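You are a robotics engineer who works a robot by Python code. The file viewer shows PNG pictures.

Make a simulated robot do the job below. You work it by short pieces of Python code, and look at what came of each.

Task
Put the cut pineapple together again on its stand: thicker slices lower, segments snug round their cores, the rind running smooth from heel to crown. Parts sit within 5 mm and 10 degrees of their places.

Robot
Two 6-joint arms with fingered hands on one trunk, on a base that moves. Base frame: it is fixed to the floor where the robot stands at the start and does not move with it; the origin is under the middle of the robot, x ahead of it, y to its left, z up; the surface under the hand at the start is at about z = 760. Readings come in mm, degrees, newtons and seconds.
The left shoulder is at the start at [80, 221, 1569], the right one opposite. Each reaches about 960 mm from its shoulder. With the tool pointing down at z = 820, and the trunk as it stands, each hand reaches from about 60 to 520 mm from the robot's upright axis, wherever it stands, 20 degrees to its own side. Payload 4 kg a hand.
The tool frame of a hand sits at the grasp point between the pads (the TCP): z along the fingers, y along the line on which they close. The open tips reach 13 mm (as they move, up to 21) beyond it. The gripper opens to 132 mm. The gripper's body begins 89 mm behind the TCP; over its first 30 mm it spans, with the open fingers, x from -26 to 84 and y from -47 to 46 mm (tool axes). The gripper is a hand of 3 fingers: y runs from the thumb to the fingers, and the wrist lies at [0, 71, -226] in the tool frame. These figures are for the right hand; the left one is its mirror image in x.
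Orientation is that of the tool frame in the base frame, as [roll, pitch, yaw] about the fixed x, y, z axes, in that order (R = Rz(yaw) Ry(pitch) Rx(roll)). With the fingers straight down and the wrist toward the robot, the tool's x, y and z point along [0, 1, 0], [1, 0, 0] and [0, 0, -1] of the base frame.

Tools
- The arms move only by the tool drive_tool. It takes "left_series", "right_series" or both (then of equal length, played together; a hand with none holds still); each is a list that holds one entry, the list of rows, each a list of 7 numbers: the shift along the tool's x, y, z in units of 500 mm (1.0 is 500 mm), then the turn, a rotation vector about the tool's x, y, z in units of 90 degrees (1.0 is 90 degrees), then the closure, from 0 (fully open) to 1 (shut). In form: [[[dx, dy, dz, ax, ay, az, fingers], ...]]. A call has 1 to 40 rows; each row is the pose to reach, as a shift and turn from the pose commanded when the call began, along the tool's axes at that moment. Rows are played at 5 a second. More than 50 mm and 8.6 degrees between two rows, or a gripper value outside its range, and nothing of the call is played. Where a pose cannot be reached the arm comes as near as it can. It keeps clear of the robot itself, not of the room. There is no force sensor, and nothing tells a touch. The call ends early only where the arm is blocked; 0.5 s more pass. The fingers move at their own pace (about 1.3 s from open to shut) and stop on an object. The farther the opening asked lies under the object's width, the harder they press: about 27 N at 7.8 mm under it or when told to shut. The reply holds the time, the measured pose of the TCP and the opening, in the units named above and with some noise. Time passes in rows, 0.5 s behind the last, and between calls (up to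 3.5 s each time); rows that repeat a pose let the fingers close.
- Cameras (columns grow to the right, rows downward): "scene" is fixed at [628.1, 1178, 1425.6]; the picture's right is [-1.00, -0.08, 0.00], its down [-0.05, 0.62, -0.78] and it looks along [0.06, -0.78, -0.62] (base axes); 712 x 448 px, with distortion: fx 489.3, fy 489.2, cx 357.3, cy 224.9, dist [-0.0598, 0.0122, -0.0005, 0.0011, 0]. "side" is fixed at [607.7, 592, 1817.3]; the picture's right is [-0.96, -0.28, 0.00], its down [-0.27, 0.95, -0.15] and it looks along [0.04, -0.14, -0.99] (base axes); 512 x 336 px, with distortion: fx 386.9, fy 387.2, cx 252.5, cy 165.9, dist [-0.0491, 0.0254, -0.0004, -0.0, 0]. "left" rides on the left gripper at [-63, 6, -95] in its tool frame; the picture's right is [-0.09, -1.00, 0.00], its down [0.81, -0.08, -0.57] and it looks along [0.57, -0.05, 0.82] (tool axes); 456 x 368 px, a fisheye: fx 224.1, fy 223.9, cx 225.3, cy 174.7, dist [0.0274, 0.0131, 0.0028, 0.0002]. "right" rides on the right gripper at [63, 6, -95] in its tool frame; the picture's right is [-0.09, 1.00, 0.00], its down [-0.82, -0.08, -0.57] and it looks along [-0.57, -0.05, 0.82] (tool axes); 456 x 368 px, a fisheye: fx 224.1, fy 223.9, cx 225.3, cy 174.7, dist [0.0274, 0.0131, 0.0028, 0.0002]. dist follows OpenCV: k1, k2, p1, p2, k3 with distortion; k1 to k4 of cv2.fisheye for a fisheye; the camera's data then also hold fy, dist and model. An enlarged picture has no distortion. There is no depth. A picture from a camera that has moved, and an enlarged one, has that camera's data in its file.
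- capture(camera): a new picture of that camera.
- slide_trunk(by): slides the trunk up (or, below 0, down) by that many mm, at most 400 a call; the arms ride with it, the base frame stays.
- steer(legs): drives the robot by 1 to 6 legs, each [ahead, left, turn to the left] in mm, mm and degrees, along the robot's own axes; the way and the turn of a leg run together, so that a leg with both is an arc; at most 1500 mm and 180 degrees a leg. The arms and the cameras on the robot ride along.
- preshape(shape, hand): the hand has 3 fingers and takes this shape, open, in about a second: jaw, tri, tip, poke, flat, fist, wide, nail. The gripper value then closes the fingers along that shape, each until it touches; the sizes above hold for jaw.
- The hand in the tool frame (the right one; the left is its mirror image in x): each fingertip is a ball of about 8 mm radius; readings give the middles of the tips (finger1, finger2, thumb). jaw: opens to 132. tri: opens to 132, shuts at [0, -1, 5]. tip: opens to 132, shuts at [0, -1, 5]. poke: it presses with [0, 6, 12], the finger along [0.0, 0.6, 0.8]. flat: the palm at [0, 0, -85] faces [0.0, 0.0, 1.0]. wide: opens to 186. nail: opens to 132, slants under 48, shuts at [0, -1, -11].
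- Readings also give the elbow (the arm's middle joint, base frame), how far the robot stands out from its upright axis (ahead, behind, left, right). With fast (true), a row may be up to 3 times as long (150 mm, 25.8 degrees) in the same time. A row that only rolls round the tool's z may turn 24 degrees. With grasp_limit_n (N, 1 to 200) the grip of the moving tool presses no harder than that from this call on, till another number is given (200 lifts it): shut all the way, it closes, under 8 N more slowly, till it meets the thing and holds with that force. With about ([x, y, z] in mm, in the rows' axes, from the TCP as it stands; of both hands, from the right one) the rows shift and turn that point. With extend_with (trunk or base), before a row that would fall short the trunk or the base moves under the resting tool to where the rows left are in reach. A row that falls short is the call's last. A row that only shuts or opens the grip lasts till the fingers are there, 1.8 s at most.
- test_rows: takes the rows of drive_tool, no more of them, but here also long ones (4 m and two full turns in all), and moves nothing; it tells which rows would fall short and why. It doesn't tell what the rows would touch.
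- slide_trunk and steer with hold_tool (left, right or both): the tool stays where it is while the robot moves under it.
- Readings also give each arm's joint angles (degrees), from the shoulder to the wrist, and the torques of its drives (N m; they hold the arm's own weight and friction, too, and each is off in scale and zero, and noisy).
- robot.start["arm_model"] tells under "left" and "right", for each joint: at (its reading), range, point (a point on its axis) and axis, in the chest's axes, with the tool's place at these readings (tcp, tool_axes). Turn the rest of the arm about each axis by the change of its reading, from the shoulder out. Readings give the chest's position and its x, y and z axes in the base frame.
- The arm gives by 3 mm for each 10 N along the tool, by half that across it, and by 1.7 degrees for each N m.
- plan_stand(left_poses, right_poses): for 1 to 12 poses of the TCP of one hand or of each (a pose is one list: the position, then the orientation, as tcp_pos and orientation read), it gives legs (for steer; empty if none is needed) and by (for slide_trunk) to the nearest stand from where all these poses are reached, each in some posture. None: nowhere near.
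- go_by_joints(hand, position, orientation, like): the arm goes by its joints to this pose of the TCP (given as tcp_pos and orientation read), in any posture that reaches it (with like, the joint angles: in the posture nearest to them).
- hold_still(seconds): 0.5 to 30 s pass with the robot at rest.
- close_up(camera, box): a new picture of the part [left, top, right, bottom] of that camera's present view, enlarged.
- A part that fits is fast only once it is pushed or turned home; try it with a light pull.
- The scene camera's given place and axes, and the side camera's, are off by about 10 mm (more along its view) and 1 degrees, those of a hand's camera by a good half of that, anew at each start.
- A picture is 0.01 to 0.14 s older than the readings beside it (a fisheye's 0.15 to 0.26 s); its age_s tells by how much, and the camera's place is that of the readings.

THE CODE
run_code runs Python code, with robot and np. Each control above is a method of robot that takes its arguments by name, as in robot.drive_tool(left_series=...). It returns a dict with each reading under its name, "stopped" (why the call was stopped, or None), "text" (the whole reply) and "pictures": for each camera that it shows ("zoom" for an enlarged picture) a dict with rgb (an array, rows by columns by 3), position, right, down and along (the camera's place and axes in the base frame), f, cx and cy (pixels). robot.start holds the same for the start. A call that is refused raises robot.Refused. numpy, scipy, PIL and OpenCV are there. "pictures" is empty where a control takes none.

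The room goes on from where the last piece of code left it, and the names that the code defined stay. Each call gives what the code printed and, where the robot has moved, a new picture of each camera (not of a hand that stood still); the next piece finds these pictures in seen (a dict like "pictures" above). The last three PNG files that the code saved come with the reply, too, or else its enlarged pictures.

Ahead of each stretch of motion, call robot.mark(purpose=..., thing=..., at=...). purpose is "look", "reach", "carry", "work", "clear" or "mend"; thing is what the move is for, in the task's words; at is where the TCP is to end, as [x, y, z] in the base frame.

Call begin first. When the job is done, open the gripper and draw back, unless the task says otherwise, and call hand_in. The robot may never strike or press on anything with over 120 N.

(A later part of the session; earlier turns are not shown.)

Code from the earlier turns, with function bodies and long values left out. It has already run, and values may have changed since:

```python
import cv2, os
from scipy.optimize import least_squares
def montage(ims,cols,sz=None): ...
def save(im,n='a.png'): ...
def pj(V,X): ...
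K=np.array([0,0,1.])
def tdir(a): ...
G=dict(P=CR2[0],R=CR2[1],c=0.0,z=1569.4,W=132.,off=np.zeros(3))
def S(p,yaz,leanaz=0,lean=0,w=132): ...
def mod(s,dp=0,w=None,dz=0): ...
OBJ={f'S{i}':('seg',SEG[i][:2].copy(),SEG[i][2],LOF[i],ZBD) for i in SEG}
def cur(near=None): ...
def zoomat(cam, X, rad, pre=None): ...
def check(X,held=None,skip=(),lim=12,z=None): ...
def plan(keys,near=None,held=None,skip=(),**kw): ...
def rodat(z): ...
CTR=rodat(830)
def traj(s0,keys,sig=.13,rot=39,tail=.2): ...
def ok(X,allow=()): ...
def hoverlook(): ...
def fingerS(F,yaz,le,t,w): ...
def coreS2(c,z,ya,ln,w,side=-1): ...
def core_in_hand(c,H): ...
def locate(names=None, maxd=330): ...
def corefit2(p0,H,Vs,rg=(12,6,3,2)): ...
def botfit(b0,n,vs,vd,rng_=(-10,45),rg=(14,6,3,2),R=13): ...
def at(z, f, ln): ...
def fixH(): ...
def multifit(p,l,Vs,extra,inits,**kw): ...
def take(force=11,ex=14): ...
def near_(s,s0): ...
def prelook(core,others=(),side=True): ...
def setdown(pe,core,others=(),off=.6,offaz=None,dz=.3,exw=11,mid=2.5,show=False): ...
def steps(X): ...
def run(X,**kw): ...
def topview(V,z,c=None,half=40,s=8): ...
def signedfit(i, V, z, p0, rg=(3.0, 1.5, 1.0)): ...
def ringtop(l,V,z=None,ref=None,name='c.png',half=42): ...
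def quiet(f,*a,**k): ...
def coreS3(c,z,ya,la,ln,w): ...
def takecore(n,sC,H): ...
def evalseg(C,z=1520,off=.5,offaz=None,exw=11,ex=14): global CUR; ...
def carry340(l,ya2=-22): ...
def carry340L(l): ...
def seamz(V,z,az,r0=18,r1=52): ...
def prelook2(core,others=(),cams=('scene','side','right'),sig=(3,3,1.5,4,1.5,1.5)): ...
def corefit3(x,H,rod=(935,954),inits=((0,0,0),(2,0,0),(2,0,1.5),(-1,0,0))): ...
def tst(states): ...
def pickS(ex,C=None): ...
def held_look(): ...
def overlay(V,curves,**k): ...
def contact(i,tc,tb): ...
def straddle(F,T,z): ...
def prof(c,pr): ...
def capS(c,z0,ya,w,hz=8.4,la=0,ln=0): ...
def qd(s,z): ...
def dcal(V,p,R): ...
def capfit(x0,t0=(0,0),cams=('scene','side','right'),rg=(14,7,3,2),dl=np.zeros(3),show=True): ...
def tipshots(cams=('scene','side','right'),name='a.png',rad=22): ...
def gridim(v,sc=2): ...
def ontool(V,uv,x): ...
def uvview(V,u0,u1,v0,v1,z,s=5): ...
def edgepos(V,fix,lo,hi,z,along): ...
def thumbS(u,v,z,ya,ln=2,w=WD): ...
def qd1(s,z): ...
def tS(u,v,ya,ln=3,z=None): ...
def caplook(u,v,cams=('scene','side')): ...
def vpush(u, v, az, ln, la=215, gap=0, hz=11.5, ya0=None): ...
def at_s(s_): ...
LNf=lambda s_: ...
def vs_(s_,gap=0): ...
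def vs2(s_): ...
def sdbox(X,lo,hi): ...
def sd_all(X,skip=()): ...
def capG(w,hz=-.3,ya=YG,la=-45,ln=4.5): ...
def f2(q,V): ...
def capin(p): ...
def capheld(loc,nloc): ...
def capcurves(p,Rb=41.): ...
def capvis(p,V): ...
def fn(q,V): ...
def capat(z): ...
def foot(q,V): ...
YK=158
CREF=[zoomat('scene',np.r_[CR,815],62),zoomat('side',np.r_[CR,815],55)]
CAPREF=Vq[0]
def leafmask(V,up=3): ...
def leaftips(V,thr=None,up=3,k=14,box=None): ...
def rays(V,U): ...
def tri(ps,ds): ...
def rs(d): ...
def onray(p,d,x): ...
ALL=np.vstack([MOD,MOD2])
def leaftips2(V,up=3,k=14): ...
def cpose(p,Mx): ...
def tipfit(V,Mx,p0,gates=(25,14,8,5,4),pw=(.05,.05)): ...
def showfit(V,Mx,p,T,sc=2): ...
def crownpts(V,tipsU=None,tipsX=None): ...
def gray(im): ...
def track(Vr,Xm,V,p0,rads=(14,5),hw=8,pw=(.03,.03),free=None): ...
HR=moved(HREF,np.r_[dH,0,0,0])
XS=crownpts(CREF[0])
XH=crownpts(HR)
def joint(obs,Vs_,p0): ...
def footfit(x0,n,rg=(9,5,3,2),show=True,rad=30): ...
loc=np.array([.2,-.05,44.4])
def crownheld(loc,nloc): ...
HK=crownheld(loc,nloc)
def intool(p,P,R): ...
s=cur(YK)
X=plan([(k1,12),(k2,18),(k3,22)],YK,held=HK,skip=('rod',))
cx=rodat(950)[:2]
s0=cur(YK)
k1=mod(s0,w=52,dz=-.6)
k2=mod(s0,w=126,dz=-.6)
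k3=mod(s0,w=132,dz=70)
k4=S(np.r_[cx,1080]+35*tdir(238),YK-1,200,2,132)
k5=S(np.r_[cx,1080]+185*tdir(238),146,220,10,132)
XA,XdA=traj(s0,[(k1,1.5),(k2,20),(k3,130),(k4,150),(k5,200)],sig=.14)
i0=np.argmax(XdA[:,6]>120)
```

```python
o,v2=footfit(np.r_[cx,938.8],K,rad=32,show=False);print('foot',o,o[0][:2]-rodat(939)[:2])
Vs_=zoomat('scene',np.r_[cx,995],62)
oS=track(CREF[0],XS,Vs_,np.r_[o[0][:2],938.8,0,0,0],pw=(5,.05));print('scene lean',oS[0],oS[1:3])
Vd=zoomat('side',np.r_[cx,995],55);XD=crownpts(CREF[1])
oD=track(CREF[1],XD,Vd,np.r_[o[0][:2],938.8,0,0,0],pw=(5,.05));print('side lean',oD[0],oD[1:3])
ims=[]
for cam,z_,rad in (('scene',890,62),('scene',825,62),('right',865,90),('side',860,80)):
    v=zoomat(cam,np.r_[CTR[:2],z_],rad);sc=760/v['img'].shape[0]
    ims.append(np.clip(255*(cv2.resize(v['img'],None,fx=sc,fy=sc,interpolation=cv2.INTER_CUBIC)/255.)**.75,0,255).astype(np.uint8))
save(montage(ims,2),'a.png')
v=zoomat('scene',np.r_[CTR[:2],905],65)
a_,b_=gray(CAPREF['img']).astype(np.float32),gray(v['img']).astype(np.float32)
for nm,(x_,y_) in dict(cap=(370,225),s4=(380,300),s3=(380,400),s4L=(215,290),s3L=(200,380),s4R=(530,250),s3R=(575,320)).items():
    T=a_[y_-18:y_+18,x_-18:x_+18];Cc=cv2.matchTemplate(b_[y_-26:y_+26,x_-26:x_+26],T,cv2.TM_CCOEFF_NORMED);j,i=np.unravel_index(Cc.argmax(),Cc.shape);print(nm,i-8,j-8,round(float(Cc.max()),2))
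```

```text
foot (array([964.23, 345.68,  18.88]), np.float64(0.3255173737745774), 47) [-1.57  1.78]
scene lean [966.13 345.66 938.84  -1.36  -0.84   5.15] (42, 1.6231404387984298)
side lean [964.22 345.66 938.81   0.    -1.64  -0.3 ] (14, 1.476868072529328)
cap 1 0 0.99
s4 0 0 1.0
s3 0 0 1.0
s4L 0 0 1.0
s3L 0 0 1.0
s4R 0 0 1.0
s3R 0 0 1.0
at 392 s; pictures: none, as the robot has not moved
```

View /workdir/runs/start0/a.png

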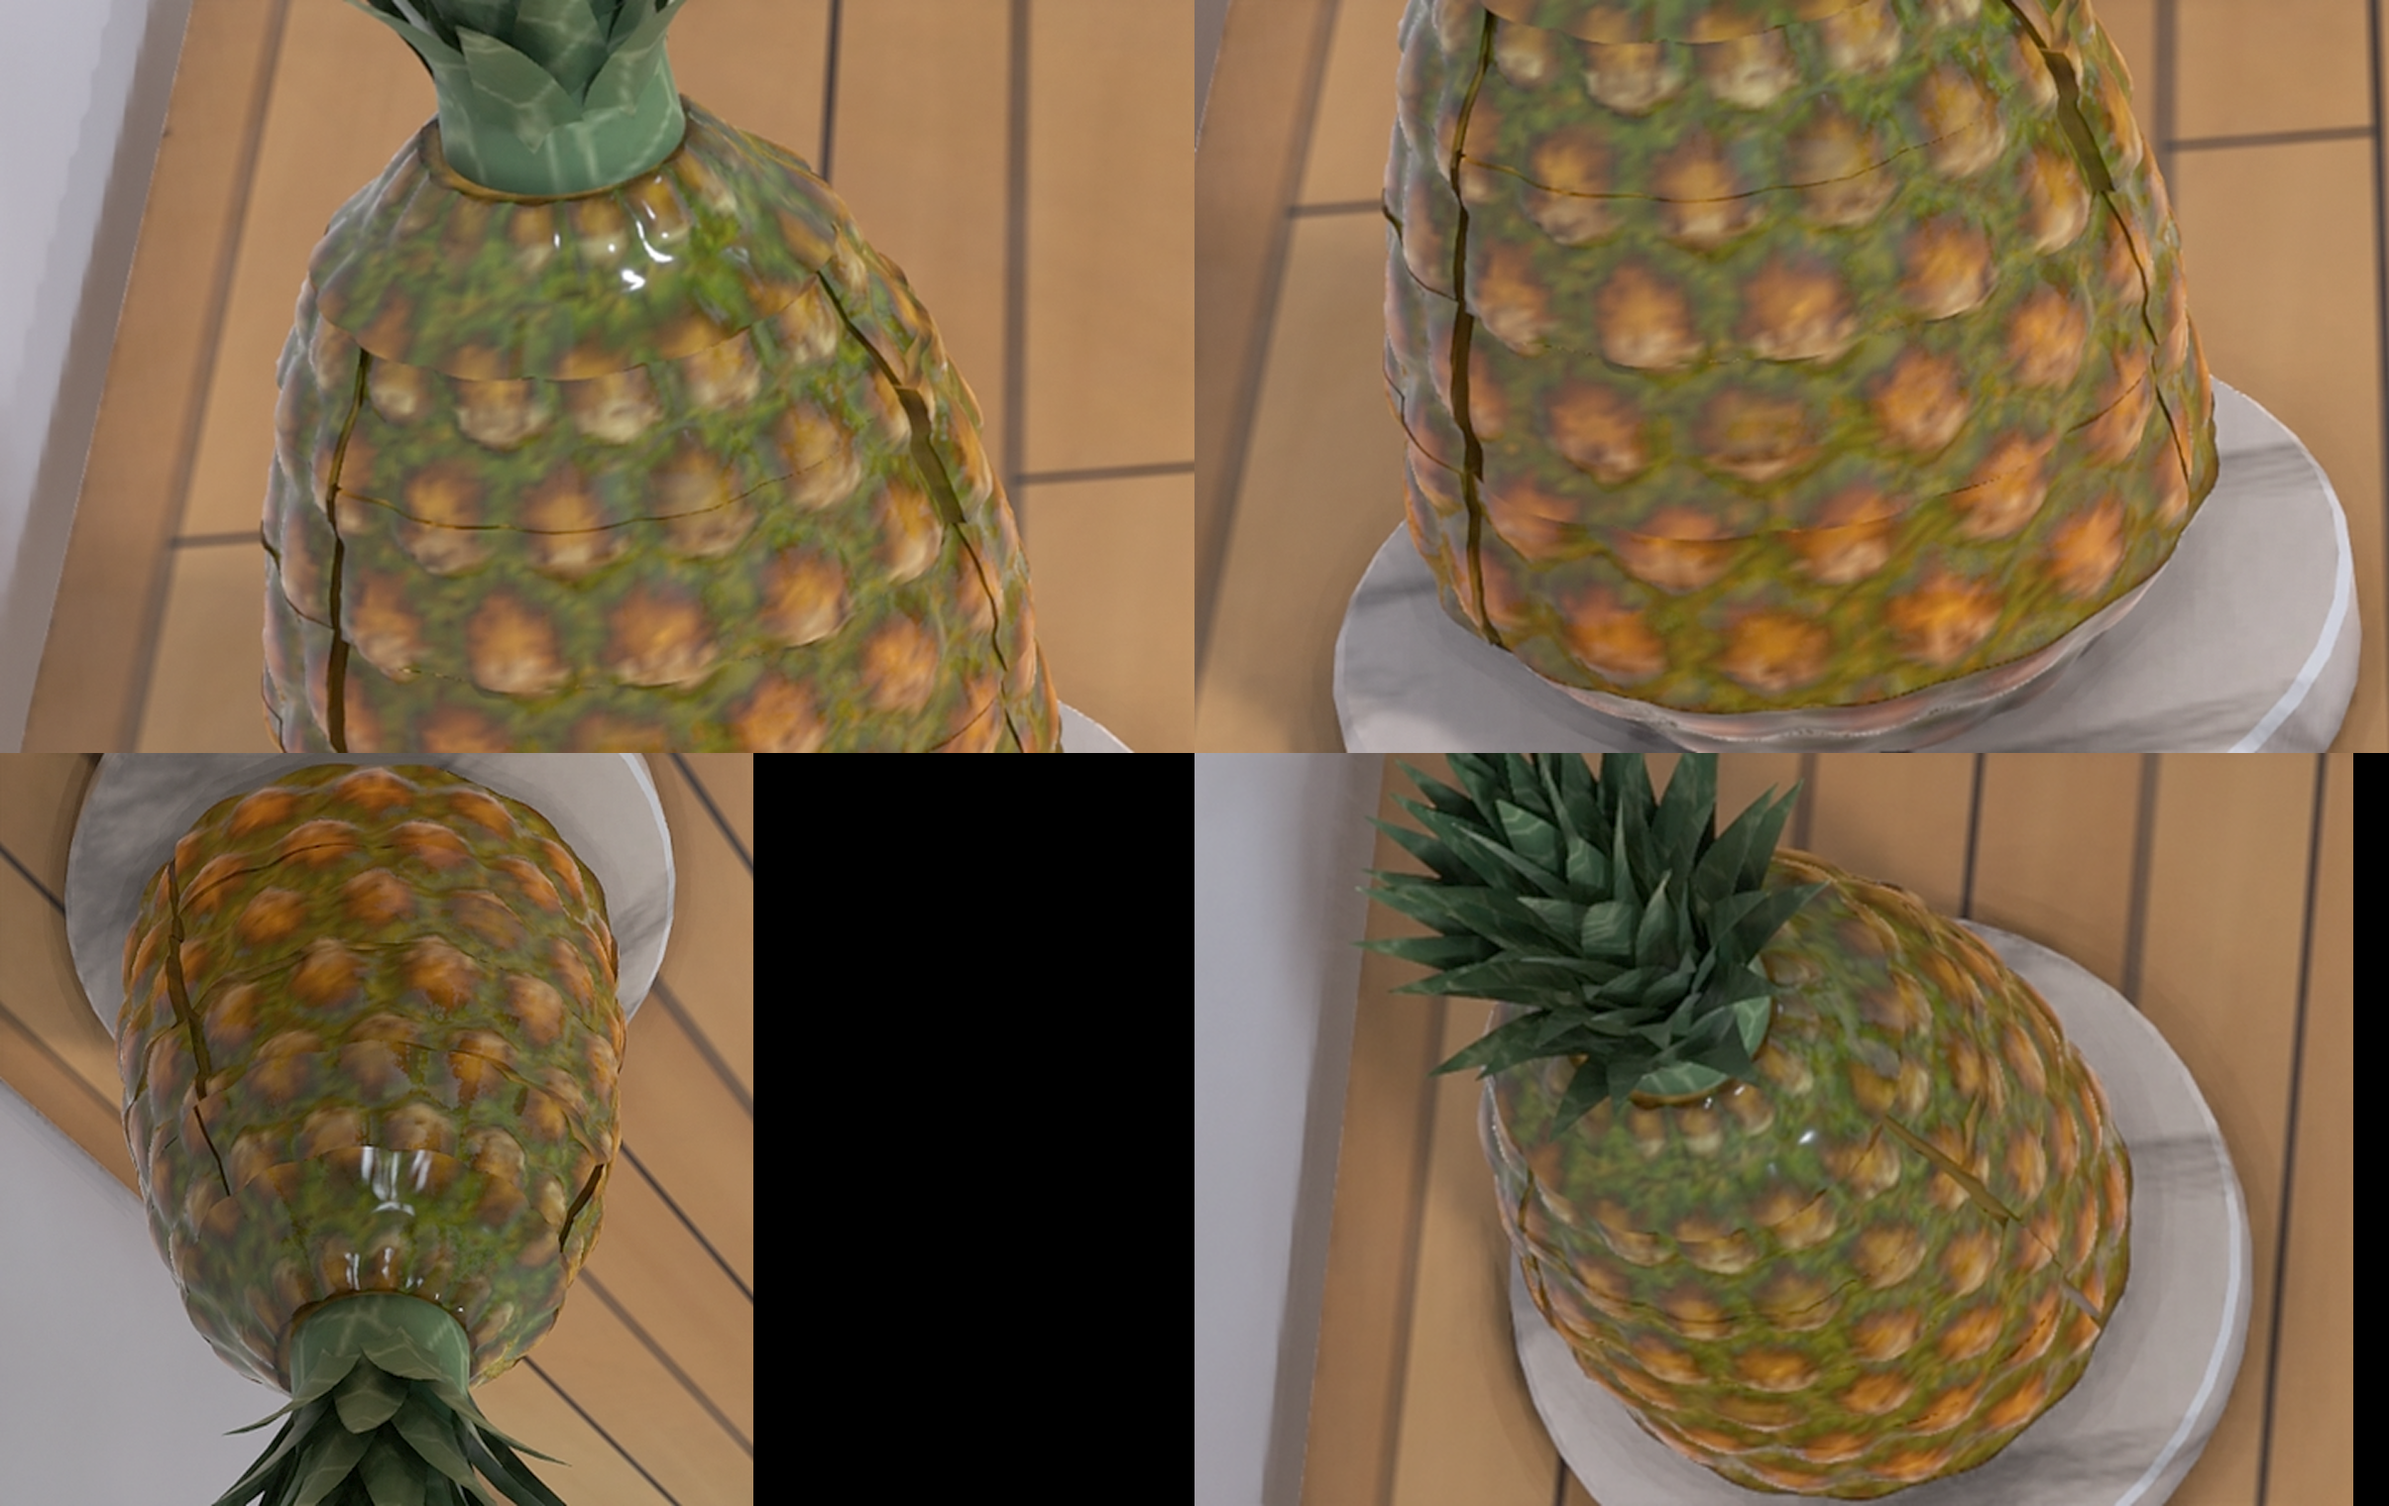

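```python
V3=[Vs_,Vd,zoomat('right',np.r_[cx,995],70)]
T3=[leaftips2(V) for V in V3];p=np.r_[964.9,344.9,938.6,0,0,0]
for g in (12,8,6,4,4):
    ob=[]
    for V,T in zip(V3,T3):
        U=pj(V,cpose(p,ALL));D=np.linalg.norm(U[:,None]-T[None],axis=2);j=D.argmin(1);k=(D.min(1)<g)&(D.argmin(0)[j]==np.arange(len(U)));ob.append((k,T[j[k]]))
    so=least_squares(lambda q:np.concatenate([(pj(V,cpose(q,ALL[k]))-u).ravel() for V,(k,u) in zip(V3,ob)]+[(q[:3]-[964.9,344.9,938.6])*[1,1,5]]),p,loss='cauchy',f_scale=2);p=so.x
print(p,[int(k.sum()) for k,u in ob],np.median(np.abs(so.fun)))
print('crown middle off the rod line',cpose(p,np.array([[0,0,45.]]))[0,:2]-rodat(961)[:2])
save(montage([showfit(V,ALL,p,T,1.4) for V,T in zip(V3,T3)],3),'b.png')
```

```text
[965.56 342.9  936.84  -0.18  -0.14  -0.35] [5, 7, 8] 0.7820015570164571
crown middle off the rod line [-0.4  -0.78]
at 392 s; pictures: none, as the robot has not moved
```

View /workdir/runs/start0/b.png

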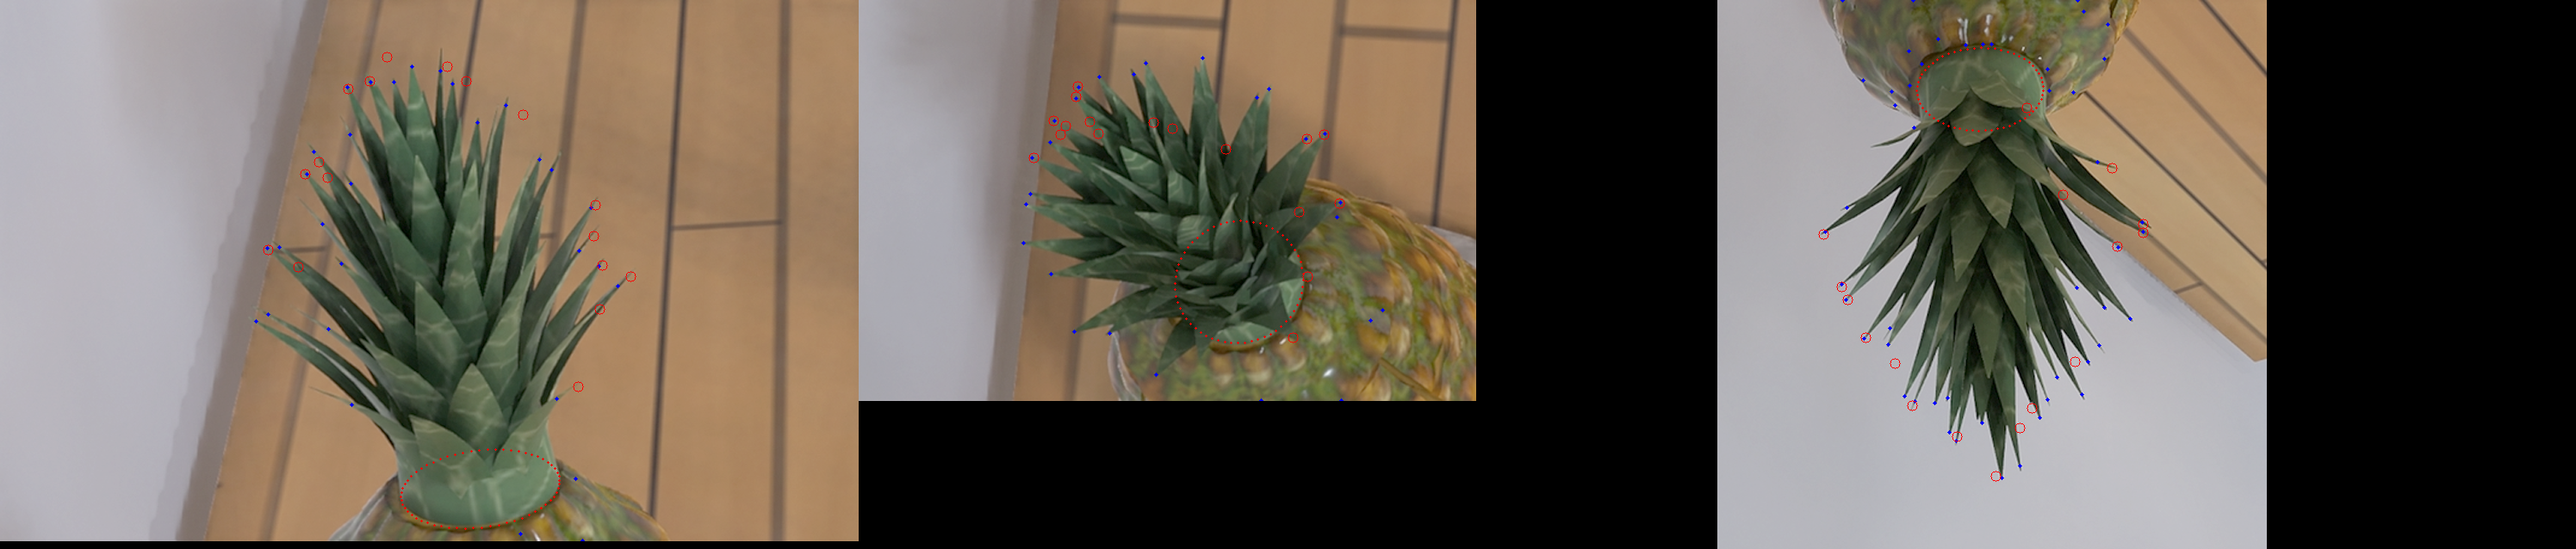

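Request:
hand_in()

```text
Handed in.
```

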